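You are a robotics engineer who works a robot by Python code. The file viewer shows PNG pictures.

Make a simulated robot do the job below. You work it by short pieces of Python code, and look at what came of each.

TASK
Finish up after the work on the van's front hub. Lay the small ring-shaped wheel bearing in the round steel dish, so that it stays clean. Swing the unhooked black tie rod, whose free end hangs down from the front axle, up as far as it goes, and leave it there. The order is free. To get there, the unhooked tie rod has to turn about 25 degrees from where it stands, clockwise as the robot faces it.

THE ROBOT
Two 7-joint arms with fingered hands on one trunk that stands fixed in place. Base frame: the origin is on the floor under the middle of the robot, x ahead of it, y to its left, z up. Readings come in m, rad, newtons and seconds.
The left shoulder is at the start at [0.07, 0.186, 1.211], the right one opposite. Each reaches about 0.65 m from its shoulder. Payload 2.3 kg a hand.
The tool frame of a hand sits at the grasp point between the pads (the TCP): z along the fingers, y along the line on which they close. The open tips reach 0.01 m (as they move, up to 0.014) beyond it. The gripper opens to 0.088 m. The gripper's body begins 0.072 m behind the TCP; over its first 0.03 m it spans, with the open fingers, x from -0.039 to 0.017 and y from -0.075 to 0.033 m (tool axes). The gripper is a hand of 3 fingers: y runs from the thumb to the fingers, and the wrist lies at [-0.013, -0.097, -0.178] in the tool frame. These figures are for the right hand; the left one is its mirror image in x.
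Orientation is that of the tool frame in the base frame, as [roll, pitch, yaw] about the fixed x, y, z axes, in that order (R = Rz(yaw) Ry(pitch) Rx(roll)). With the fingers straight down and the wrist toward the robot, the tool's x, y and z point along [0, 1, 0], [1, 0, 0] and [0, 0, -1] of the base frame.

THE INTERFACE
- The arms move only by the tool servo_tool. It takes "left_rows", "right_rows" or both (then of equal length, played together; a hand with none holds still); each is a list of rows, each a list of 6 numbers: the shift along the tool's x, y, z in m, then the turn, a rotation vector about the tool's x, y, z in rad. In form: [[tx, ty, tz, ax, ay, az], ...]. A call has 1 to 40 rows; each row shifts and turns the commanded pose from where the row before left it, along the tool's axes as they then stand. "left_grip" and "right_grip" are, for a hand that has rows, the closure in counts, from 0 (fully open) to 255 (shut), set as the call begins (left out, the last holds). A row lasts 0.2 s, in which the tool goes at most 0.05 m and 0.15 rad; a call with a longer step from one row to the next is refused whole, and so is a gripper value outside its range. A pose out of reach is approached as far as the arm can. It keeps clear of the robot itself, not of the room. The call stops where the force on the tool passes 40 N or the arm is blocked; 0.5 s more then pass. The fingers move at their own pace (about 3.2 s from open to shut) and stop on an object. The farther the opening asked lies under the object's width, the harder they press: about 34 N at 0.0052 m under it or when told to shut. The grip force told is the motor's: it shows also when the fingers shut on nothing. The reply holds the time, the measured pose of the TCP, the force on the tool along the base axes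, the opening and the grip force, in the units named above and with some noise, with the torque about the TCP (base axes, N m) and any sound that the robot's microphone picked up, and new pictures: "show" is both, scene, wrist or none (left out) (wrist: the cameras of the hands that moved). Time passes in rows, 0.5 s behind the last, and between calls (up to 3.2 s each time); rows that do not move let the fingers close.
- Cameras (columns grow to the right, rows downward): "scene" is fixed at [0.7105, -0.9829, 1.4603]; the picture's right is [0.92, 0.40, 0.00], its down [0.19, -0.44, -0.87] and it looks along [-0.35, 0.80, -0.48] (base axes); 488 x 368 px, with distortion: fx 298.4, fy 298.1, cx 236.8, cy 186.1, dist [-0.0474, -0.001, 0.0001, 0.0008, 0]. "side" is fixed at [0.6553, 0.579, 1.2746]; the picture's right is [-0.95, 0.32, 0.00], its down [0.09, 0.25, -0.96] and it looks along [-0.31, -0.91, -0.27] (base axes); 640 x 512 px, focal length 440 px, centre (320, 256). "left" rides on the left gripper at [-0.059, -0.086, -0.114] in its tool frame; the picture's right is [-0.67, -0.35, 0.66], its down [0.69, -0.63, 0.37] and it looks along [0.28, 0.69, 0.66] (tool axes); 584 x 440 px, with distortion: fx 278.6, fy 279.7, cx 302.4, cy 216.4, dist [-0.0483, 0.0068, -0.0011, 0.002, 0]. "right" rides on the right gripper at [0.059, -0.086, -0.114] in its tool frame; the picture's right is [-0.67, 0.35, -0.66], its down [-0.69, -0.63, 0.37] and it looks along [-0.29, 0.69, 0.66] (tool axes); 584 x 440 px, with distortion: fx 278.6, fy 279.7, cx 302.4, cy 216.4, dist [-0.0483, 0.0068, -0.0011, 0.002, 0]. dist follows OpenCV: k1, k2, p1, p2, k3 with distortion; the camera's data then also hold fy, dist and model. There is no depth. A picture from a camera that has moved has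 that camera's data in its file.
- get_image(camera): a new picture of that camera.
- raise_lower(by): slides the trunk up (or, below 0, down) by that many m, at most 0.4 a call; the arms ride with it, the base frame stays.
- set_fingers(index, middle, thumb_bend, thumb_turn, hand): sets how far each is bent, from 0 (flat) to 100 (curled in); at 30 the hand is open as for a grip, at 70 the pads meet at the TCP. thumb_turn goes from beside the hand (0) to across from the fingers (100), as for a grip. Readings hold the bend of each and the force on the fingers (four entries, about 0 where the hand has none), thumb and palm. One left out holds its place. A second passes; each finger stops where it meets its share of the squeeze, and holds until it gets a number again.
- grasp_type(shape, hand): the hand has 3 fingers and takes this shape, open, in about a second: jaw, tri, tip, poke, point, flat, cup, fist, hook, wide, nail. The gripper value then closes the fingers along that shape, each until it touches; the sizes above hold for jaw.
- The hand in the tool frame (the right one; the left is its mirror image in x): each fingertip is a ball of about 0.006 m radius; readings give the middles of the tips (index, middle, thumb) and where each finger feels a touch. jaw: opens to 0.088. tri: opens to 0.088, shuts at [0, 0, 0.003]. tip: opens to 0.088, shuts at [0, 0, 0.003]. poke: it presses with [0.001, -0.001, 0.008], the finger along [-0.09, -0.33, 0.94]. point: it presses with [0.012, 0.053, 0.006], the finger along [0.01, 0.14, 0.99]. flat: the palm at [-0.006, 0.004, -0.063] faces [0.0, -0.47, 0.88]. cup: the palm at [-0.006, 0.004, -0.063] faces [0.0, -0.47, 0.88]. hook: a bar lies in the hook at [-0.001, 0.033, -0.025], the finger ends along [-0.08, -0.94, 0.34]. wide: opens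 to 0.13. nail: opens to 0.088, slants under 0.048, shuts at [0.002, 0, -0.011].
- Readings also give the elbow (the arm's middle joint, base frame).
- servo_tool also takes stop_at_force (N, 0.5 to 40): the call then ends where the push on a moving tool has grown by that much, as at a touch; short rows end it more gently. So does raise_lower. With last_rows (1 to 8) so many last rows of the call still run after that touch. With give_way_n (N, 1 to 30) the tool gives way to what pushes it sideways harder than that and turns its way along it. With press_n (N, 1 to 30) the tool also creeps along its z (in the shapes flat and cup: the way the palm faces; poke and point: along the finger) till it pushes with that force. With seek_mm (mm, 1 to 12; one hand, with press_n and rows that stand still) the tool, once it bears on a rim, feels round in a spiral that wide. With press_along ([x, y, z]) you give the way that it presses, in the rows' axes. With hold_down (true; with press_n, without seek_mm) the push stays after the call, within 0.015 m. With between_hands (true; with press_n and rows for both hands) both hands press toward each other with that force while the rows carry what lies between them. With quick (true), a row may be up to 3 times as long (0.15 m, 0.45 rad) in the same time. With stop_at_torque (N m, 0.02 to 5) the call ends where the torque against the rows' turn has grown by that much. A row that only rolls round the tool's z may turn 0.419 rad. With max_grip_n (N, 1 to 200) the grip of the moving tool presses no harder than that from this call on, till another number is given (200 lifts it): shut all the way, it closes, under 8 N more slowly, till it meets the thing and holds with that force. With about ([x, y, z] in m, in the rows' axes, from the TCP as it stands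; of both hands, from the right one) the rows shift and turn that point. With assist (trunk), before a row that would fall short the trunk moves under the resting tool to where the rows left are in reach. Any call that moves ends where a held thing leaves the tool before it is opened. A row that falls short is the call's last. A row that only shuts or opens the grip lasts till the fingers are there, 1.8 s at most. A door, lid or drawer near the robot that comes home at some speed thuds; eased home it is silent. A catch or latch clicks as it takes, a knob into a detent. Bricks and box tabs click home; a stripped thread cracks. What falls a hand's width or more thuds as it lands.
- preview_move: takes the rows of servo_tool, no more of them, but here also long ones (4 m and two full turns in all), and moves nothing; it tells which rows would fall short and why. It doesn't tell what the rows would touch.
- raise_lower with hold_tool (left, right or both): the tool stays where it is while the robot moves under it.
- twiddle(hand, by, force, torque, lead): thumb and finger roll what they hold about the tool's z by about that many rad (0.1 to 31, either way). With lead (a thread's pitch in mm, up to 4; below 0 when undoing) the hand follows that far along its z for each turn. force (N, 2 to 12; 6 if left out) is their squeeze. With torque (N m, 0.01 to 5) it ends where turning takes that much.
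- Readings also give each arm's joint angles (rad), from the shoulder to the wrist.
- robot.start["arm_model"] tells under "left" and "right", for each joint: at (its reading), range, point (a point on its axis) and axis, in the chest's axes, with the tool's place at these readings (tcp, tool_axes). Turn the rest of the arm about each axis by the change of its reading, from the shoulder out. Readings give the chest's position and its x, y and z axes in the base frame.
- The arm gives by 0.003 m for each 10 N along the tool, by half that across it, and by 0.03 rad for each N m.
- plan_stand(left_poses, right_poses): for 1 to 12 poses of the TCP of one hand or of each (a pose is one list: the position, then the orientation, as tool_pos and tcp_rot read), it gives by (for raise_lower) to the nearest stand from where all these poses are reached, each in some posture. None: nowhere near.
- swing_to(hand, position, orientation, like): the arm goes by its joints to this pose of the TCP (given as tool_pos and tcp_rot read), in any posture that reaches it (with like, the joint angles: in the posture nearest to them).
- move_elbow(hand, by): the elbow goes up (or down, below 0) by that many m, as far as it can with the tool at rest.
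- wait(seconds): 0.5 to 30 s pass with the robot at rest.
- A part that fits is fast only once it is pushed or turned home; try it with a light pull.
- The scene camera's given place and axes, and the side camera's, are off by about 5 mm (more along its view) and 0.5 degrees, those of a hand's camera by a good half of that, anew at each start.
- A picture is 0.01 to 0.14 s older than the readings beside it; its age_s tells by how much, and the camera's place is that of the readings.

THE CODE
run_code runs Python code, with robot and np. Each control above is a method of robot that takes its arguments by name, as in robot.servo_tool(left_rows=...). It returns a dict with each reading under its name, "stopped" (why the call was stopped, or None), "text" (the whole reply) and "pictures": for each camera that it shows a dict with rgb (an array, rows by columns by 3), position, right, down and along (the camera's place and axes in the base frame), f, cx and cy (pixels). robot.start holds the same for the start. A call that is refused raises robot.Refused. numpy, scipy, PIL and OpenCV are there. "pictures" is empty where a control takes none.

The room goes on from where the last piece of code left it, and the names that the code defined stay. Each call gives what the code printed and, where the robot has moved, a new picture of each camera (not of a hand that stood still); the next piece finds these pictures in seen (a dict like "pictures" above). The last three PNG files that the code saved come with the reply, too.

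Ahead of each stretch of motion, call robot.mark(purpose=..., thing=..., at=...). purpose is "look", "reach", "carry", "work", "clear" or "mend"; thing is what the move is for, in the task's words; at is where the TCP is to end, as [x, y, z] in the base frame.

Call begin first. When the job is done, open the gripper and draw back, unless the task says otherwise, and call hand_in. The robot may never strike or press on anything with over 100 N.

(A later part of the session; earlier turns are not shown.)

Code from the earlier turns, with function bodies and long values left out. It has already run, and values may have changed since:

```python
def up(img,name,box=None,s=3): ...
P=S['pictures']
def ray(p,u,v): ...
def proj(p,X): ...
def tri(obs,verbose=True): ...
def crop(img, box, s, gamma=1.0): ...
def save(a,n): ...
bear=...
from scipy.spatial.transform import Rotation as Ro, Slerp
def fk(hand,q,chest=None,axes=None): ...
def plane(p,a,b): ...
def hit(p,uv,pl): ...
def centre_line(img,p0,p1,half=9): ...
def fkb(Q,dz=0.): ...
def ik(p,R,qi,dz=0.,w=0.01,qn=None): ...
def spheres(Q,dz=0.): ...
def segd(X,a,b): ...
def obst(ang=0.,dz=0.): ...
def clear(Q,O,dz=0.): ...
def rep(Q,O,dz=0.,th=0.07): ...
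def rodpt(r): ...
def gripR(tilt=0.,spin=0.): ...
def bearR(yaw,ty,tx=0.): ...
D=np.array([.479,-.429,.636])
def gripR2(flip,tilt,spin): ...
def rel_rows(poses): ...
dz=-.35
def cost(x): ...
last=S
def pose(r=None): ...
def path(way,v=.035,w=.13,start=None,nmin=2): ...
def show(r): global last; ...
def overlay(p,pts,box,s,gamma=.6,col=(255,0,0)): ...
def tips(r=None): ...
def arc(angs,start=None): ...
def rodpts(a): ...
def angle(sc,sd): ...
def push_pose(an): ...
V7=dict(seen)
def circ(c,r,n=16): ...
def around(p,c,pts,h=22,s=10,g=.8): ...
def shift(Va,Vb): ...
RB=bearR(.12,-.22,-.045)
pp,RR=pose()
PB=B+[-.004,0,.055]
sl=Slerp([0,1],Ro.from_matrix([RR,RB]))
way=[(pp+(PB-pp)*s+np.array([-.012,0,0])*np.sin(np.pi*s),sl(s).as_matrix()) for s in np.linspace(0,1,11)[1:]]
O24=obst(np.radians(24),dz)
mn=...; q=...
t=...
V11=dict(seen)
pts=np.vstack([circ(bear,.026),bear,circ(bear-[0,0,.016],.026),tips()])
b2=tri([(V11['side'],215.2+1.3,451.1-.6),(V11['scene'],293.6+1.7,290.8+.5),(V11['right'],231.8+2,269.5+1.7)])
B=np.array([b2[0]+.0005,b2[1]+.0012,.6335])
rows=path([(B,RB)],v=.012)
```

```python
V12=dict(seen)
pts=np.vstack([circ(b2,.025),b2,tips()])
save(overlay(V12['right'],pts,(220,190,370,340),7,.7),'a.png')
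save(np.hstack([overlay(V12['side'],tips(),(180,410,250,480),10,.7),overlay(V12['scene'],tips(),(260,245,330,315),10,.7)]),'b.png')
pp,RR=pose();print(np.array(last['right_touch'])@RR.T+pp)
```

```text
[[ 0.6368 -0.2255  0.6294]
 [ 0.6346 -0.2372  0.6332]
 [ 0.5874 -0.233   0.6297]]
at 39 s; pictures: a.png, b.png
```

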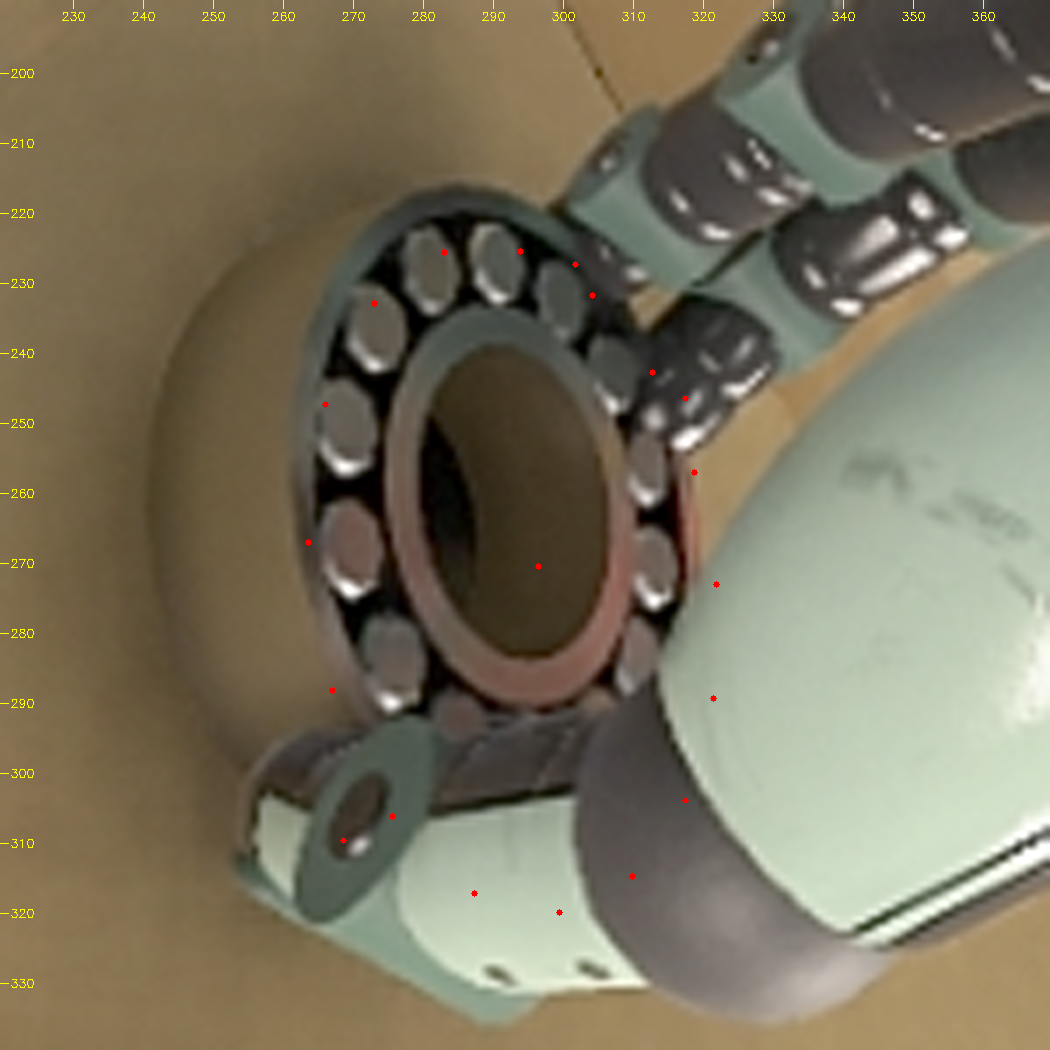

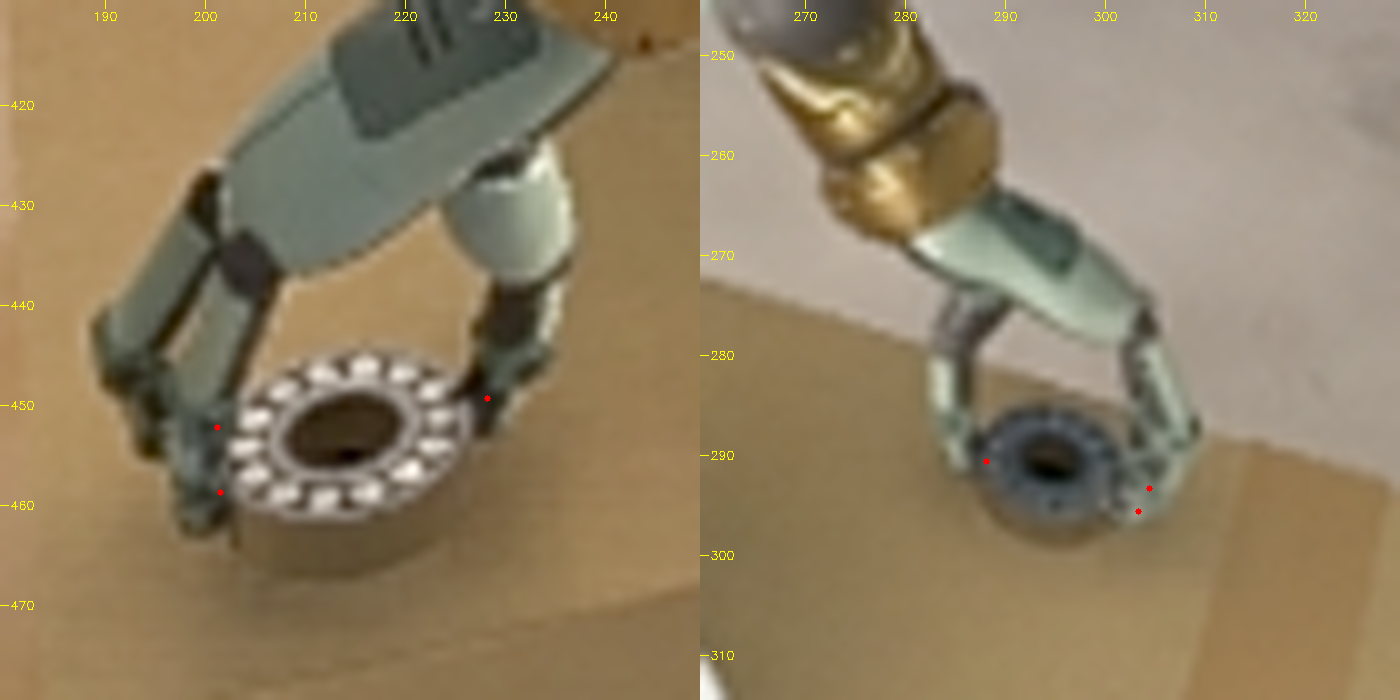

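```python
pp,RR=pose();D=np.array([.4795-.003,-.4285-.002,.636])
way=[(pp+[-.002,-.002,.02],RR),(pp+[-.02,-.03,.048],RR),((pp+D)/2+[0,0,.06],RR),(D+[.015,.022,.052],RR),(D+[0,0,.025],RR)]
rows=path(way,v=.024);t=robot.preview_move(right_rows=rows)['text'];print(len(rows),t)
robot.mark(purpose='carry',thing='small ring-shaped wheel bearing',at=D.round(3).tolist())
if t.startswith('every row'): show(robot.servo_tool(right_rows=rows))
```

```text
14 every row is in reach
right fingertips at the last pose, as now bent (base frame): [[0.507, -0.423, 0.656], [0.504, -0.438, 0.66], [0.451, -0.434, 0.656]]
stopped None
  clock 42.7
  right_tool_pos [0.4771, -0.4296, 0.6592]
  right_tcp_rot [3.104, 0.226, 1.683]
  right_wrist_force [0.2, -0.3, -1.3]
  right_ft_torque [0.01, -0.01, -0.01]
  right_gripper_width 0.0463
  right_gripper_force 18.3
  right_shape jaw
  right_bend [46.0, 51.0, 55.0, 100.0]
  right_finger forces [3.4, 11.7, 0.0, 0.0, 14.8, 0.0]
  right_fingertips [[0.0052, 0.0299, 0.0056], [-0.009, 0.0275, 0.0033], [-0.0001, -0.0273, 0.003]]
  right_touch [[0.0043, 0.0259, 0.0045], [-0.0071, 0.0244, 0.0029], [-0.0004, -0.0235, 0.0017]]
  right_joint angles [1.738, 0.059, -1.223, 1.337, -1.068, 1.082, 1.314]
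  right_elbow [0.296, -0.2221, 0.8923]
  right joints allow a turn about the tool's z of [0.873, -0.698]
  trunk travel left (down, up) [-0.419, 0.421]
  chest position [0.0046, -0.0033, 0.862]
  chest axes [[1.0, 0.0, -0.0051], [0.0, 1.0, 0.0029], [0.0051, -0.0029, 1.0]]
at 43 s; pictures: scene, right, side
```

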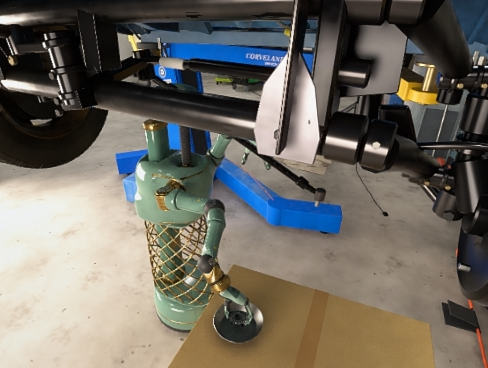

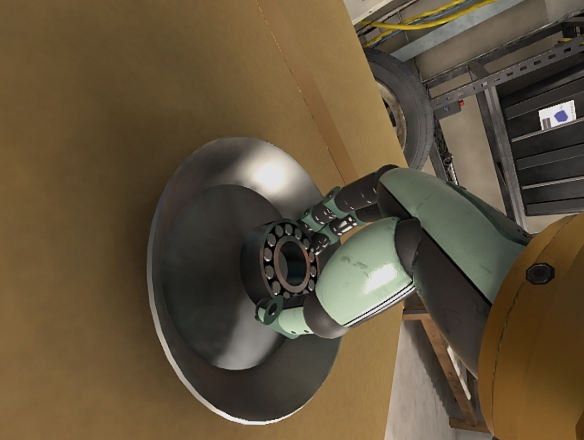

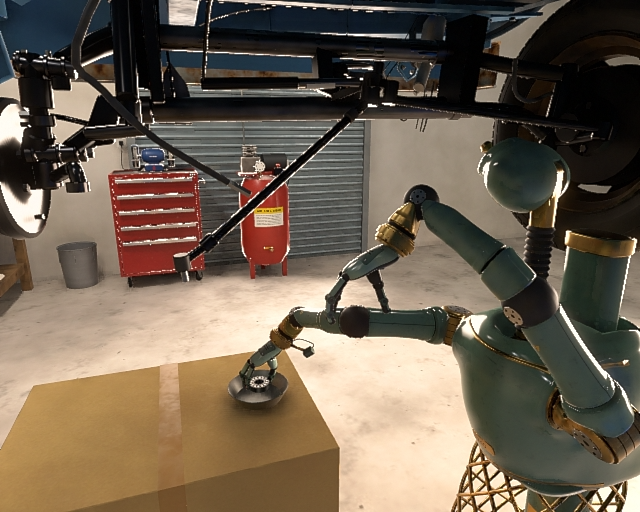

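```python
V13=dict(seen)
pp,RR=pose()
zs=np.r_[0,np.cumsum([.004,.005,.005,.004,.003,.002,.002,.002,.002])]
show(robot.servo_tool(right_rows=rel_rows([(pp-[0,0,z],RR) for z in zs]),stop_at_force=3))
V14={c:robot.get_image(camera=c)['pictures'][c] for c in('side','scene','right')}
save(np.hstack([crop(V['right']['rgb'],(220,190,350,340),4,.6) for V in(V12,V13,V14)]),'a.png')
save(np.hstack([crop(V14['side']['rgb'],(222,345,292,415),10,.7),crop(V14['scene']['rgb'],(203,280,273,350),10,.7)]),'b.png')
```

```text
stopped stopped in row 9 (right hand): the force on the tool changed by as much as was asked; the commanded pose now lies on the row's line, as far along as the tool got
  clock 45.0
  right_tool_pos [0.4774, -0.4307, 0.6355]
  right_tcp_rot [3.102, 0.226, 1.682]
  right_wrist_force [0.2, -0.4, 0.5]
  right_ft_torque [0.01, -0.03, -0.01]
  right_gripper_width 0.0462
  right_gripper_force 18.5
  right_shape jaw
  right_bend [46.0, 51.0, 55.0, 100.0]
  right_finger forces [3.5, 11.7, 0.0, 0.0, 14.9, 0.0]
  right_fingertips [[0.0052, 0.0299, 0.0056], [-0.009, 0.0275, 0.0033], [-0.0001, -0.0273, 0.003]]
  right_touch [[0.0041, 0.0268, 0.0051], [-0.0078, 0.0244, 0.0028], [0.001, -0.0234, 0.002]]
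  right_joint angles [1.686, 0.08, -1.182, 1.306, -1.018, 1.045, 1.279]
  right_elbow [0.295, -0.2257, 0.8791]
  right joints allow a turn about the tool's z of [1.92, -0.524]
  trunk travel left (down, up) [-0.42, 0.42]
  chest position [0.0044, -0.003, 0.862]
  chest axes [[1.0, 0.0, -0.0048], [0.0, 1.0, 0.0026], [0.0048, -0.0026, 1.0]]
  stopped in row 9 (right hand) the force on the tool changed by as much as was asked; the commanded pose now lies on the row's line, as far along as the tool got
at 45 s; pictures: scene, right, side, a.png, b.png
```

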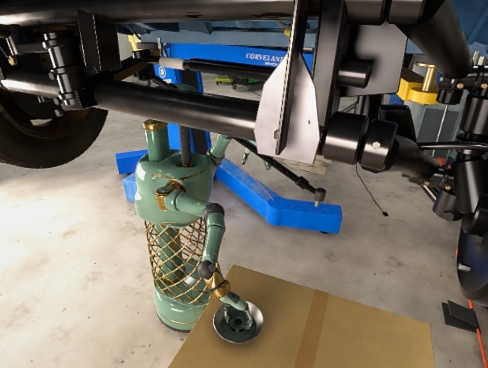

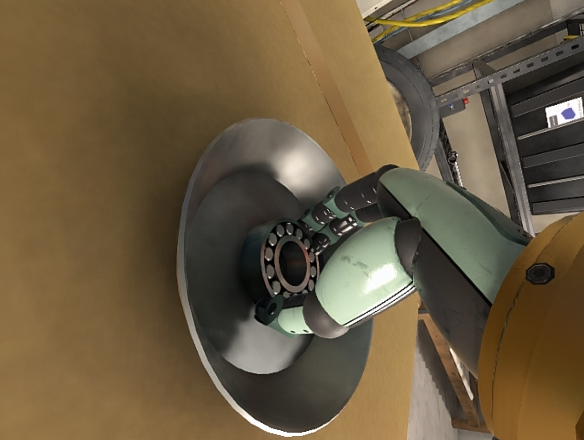

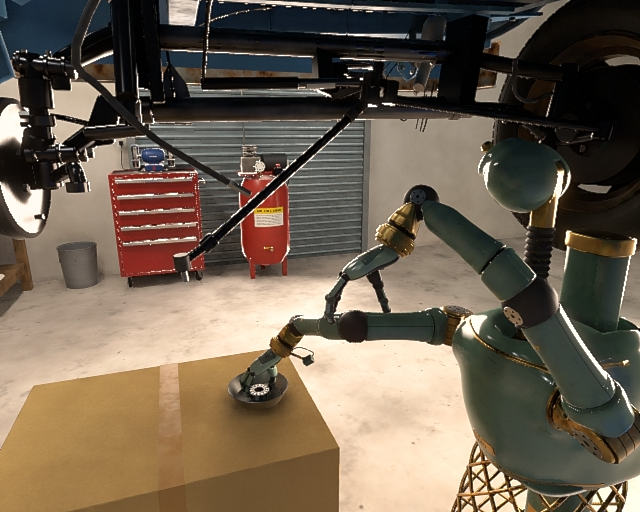

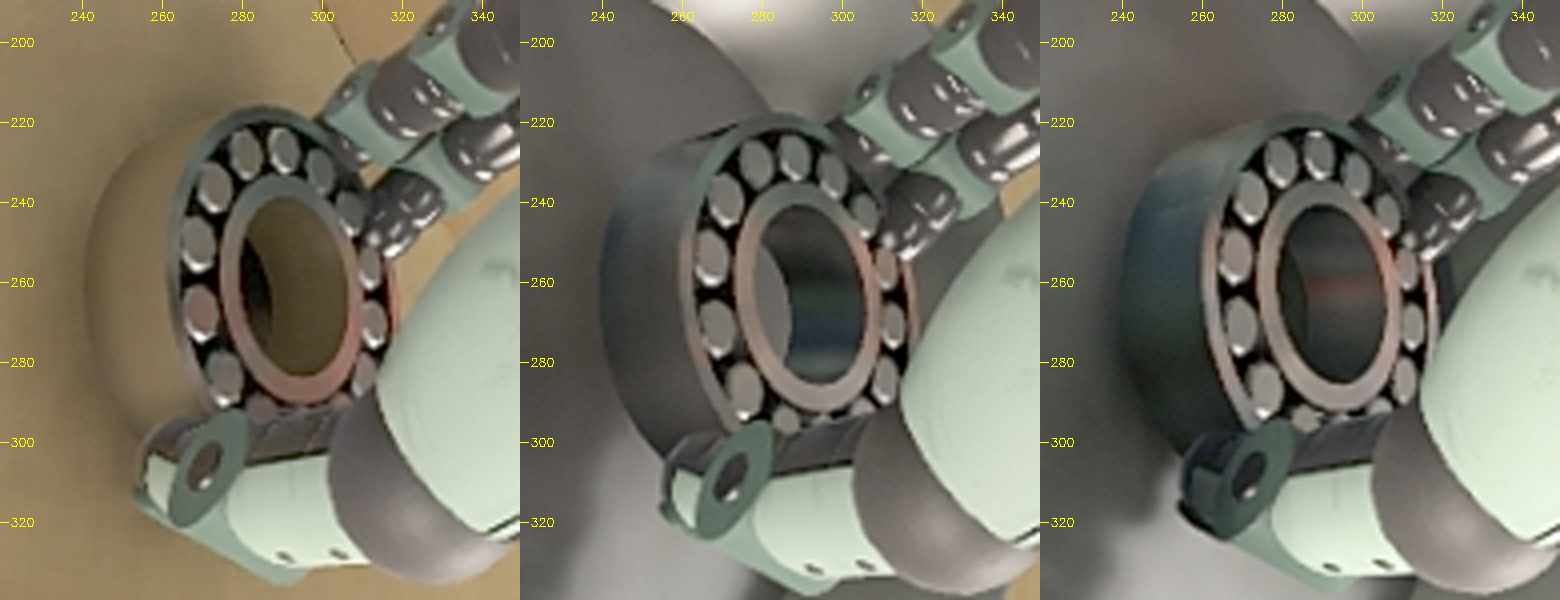

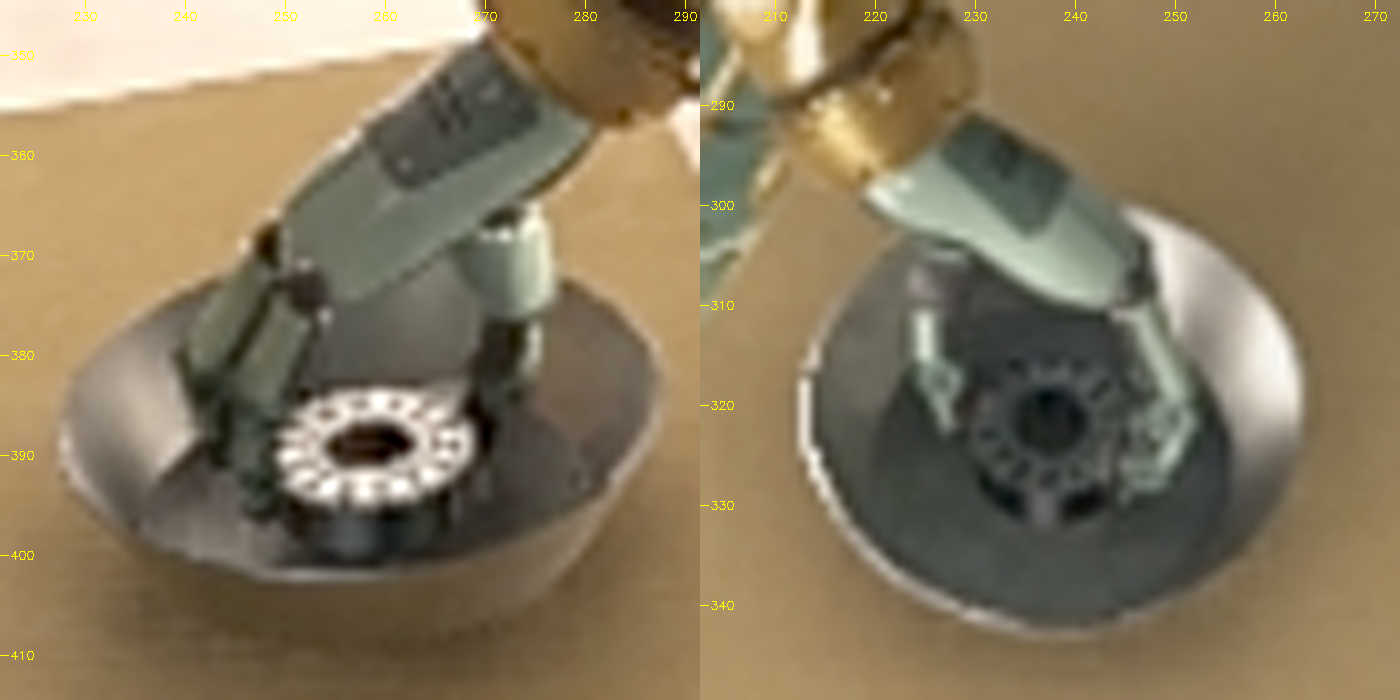

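```python
pp,RR=pose();endp=pp+[-.035,.025,.14]
rows=[[0]*6]*4+path([(pp+[0,0,.05],RR),(endp,RR)],v=.026);t=robot.preview_move(right_rows=rows)['text'];print(len(rows),t)
robot.mark(purpose='clear',thing='small ring-shaped wheel bearing',at=endp.round(3).tolist())
if t.startswith('every row'): show(robot.servo_tool(right_rows=rows,right_grip=0))
V15={c:robot.get_image(camera=c)['pictures'][c] for c in('side','scene')};print(shift(V7,V15))
save(np.hstack([crop(V15['side']['rgb'],(222,345,292,415),10,.7),crop(V15['scene']['rgb'],(203,280,273,350),10,.7)]),'b.png')
save(np.hstack([P['side']['rgb'],V15['side']['rgb']]),'a.png')
```

```text
12 every row is in reach
right fingertips at the last pose, as now bent (base frame): [[0.47, -0.399, 0.771], [0.469, -0.412, 0.775], [0.414, -0.41, 0.773]]
stopped None
  clock 49.4
  right_tool_pos [0.4427, -0.4073, 0.7761]
  right_tcp_rot [3.102, 0.228, 1.682]
  right_wrist_force [0.1, -0.2, 0.6]
  right_ft_torque [-0.02, 0.01, 0.0]
  right_gripper_width 0.0819
  right_gripper_force 0.1
  right_shape jaw
  right_bend [30.0, 30.0, 35.0, 97.0]
  right_finger forces [0.0, 0.0, 0.0, 0.0, 0.1, 0.1]
  right_fingertips [[0.005, 0.0484, 0.0019], [-0.0104, 0.05, 0.0032], [0.0, -0.0508, 0.0008]]
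  right_joint angles [2.049, -0.101, -1.391, 1.576, -1.333, 1.271, 1.391]
  right_elbow [0.277, -0.1866, 0.9621]
  right joints allow a turn about the tool's z of [0.698, -0.873]
  trunk travel left (down, up) [-0.42, 0.42]
  chest position [0.0041, -0.0014, 0.8619]
  chest axes [[1.0, 0.0, -0.0044], [0.0, 1.0, 0.0022], [0.0044, -0.0022, 1.0]]
[('side', 0.0, 0.0, 0.99), ('scene', 0.0, 0.0, 1.0)]
at 51 s; pictures: scene, right, side, b.png, a.png
```

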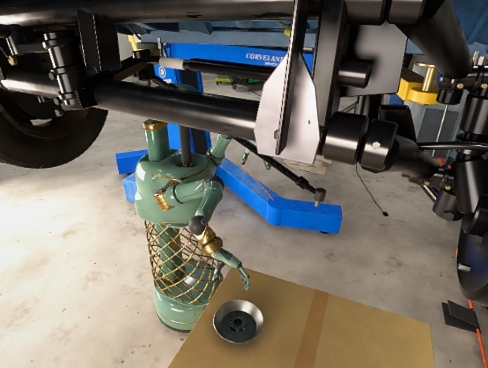

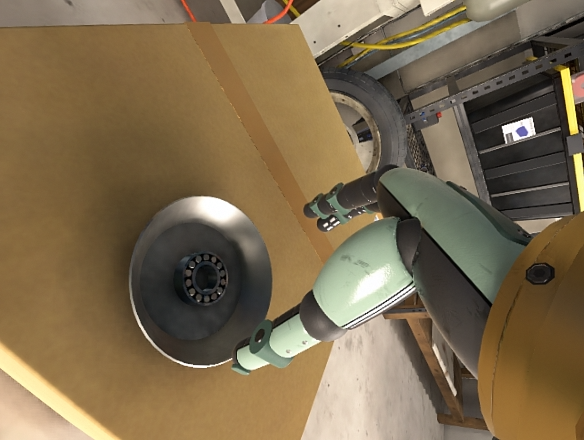

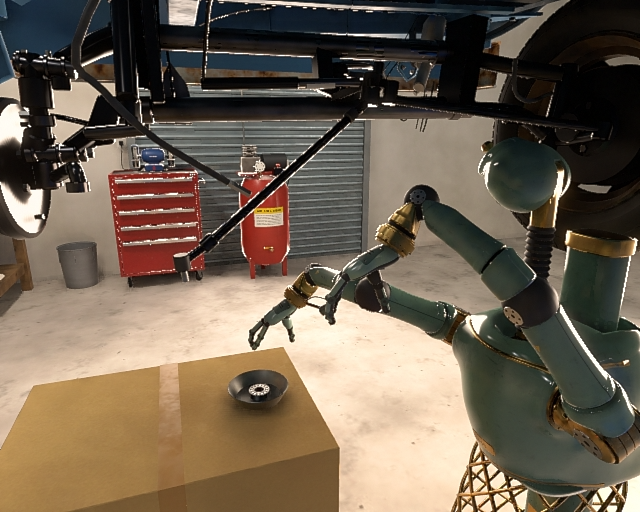

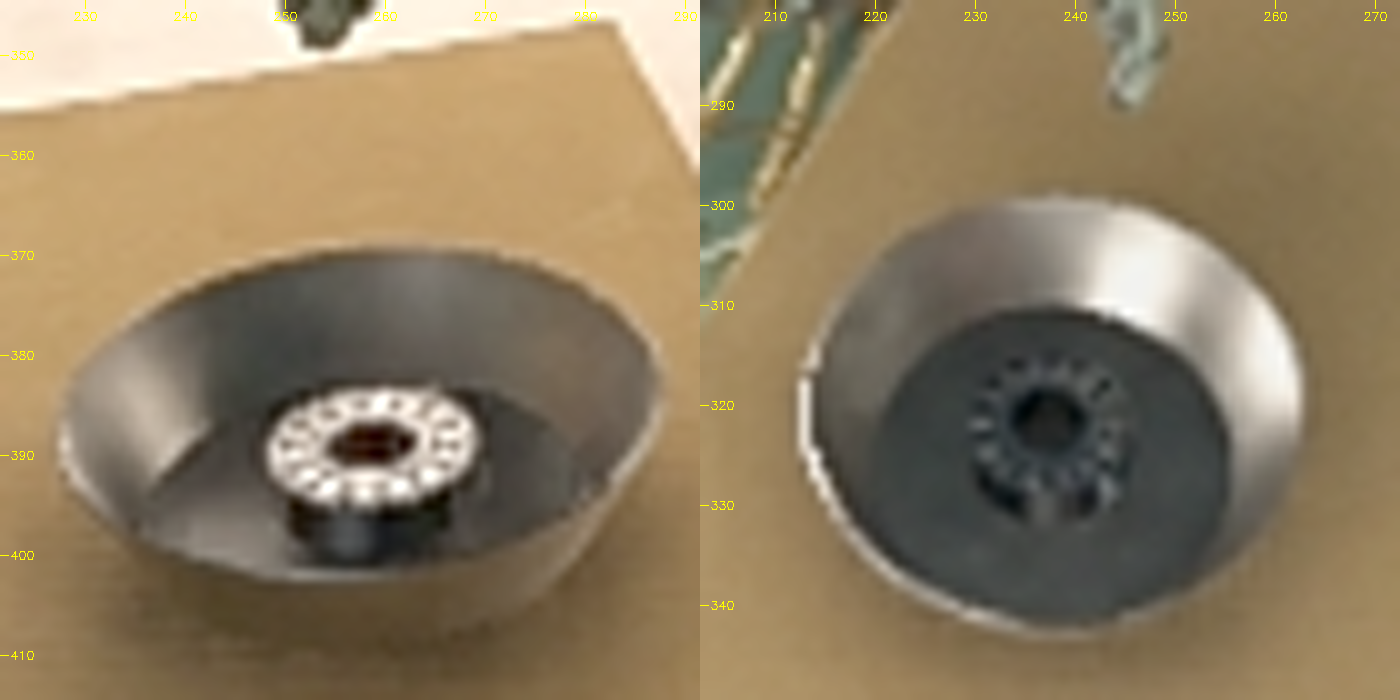

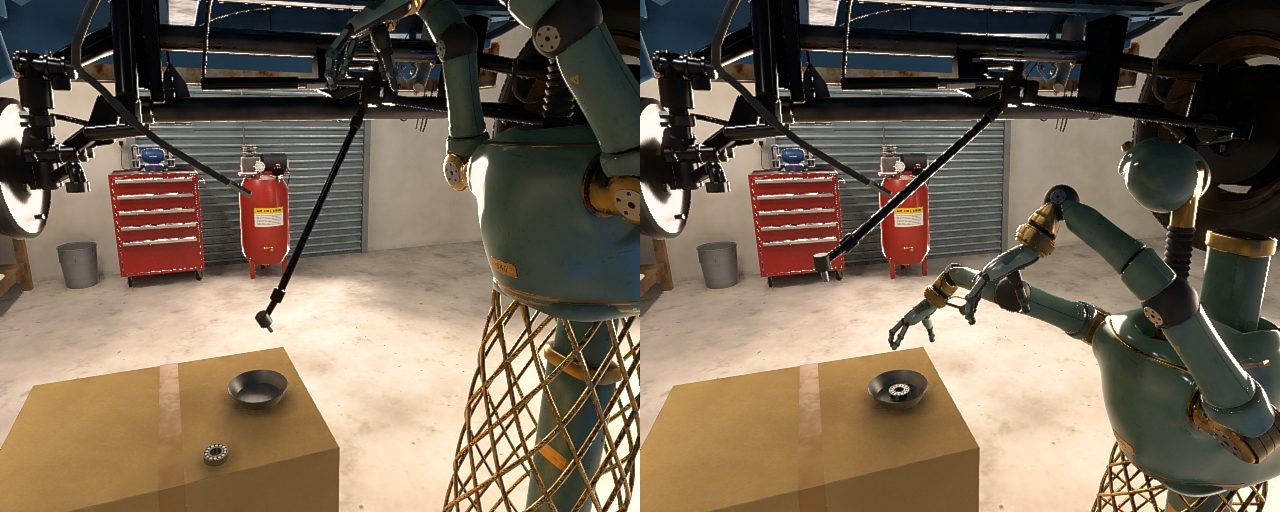

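Request:
hand_in()

```text
Handed in.
```

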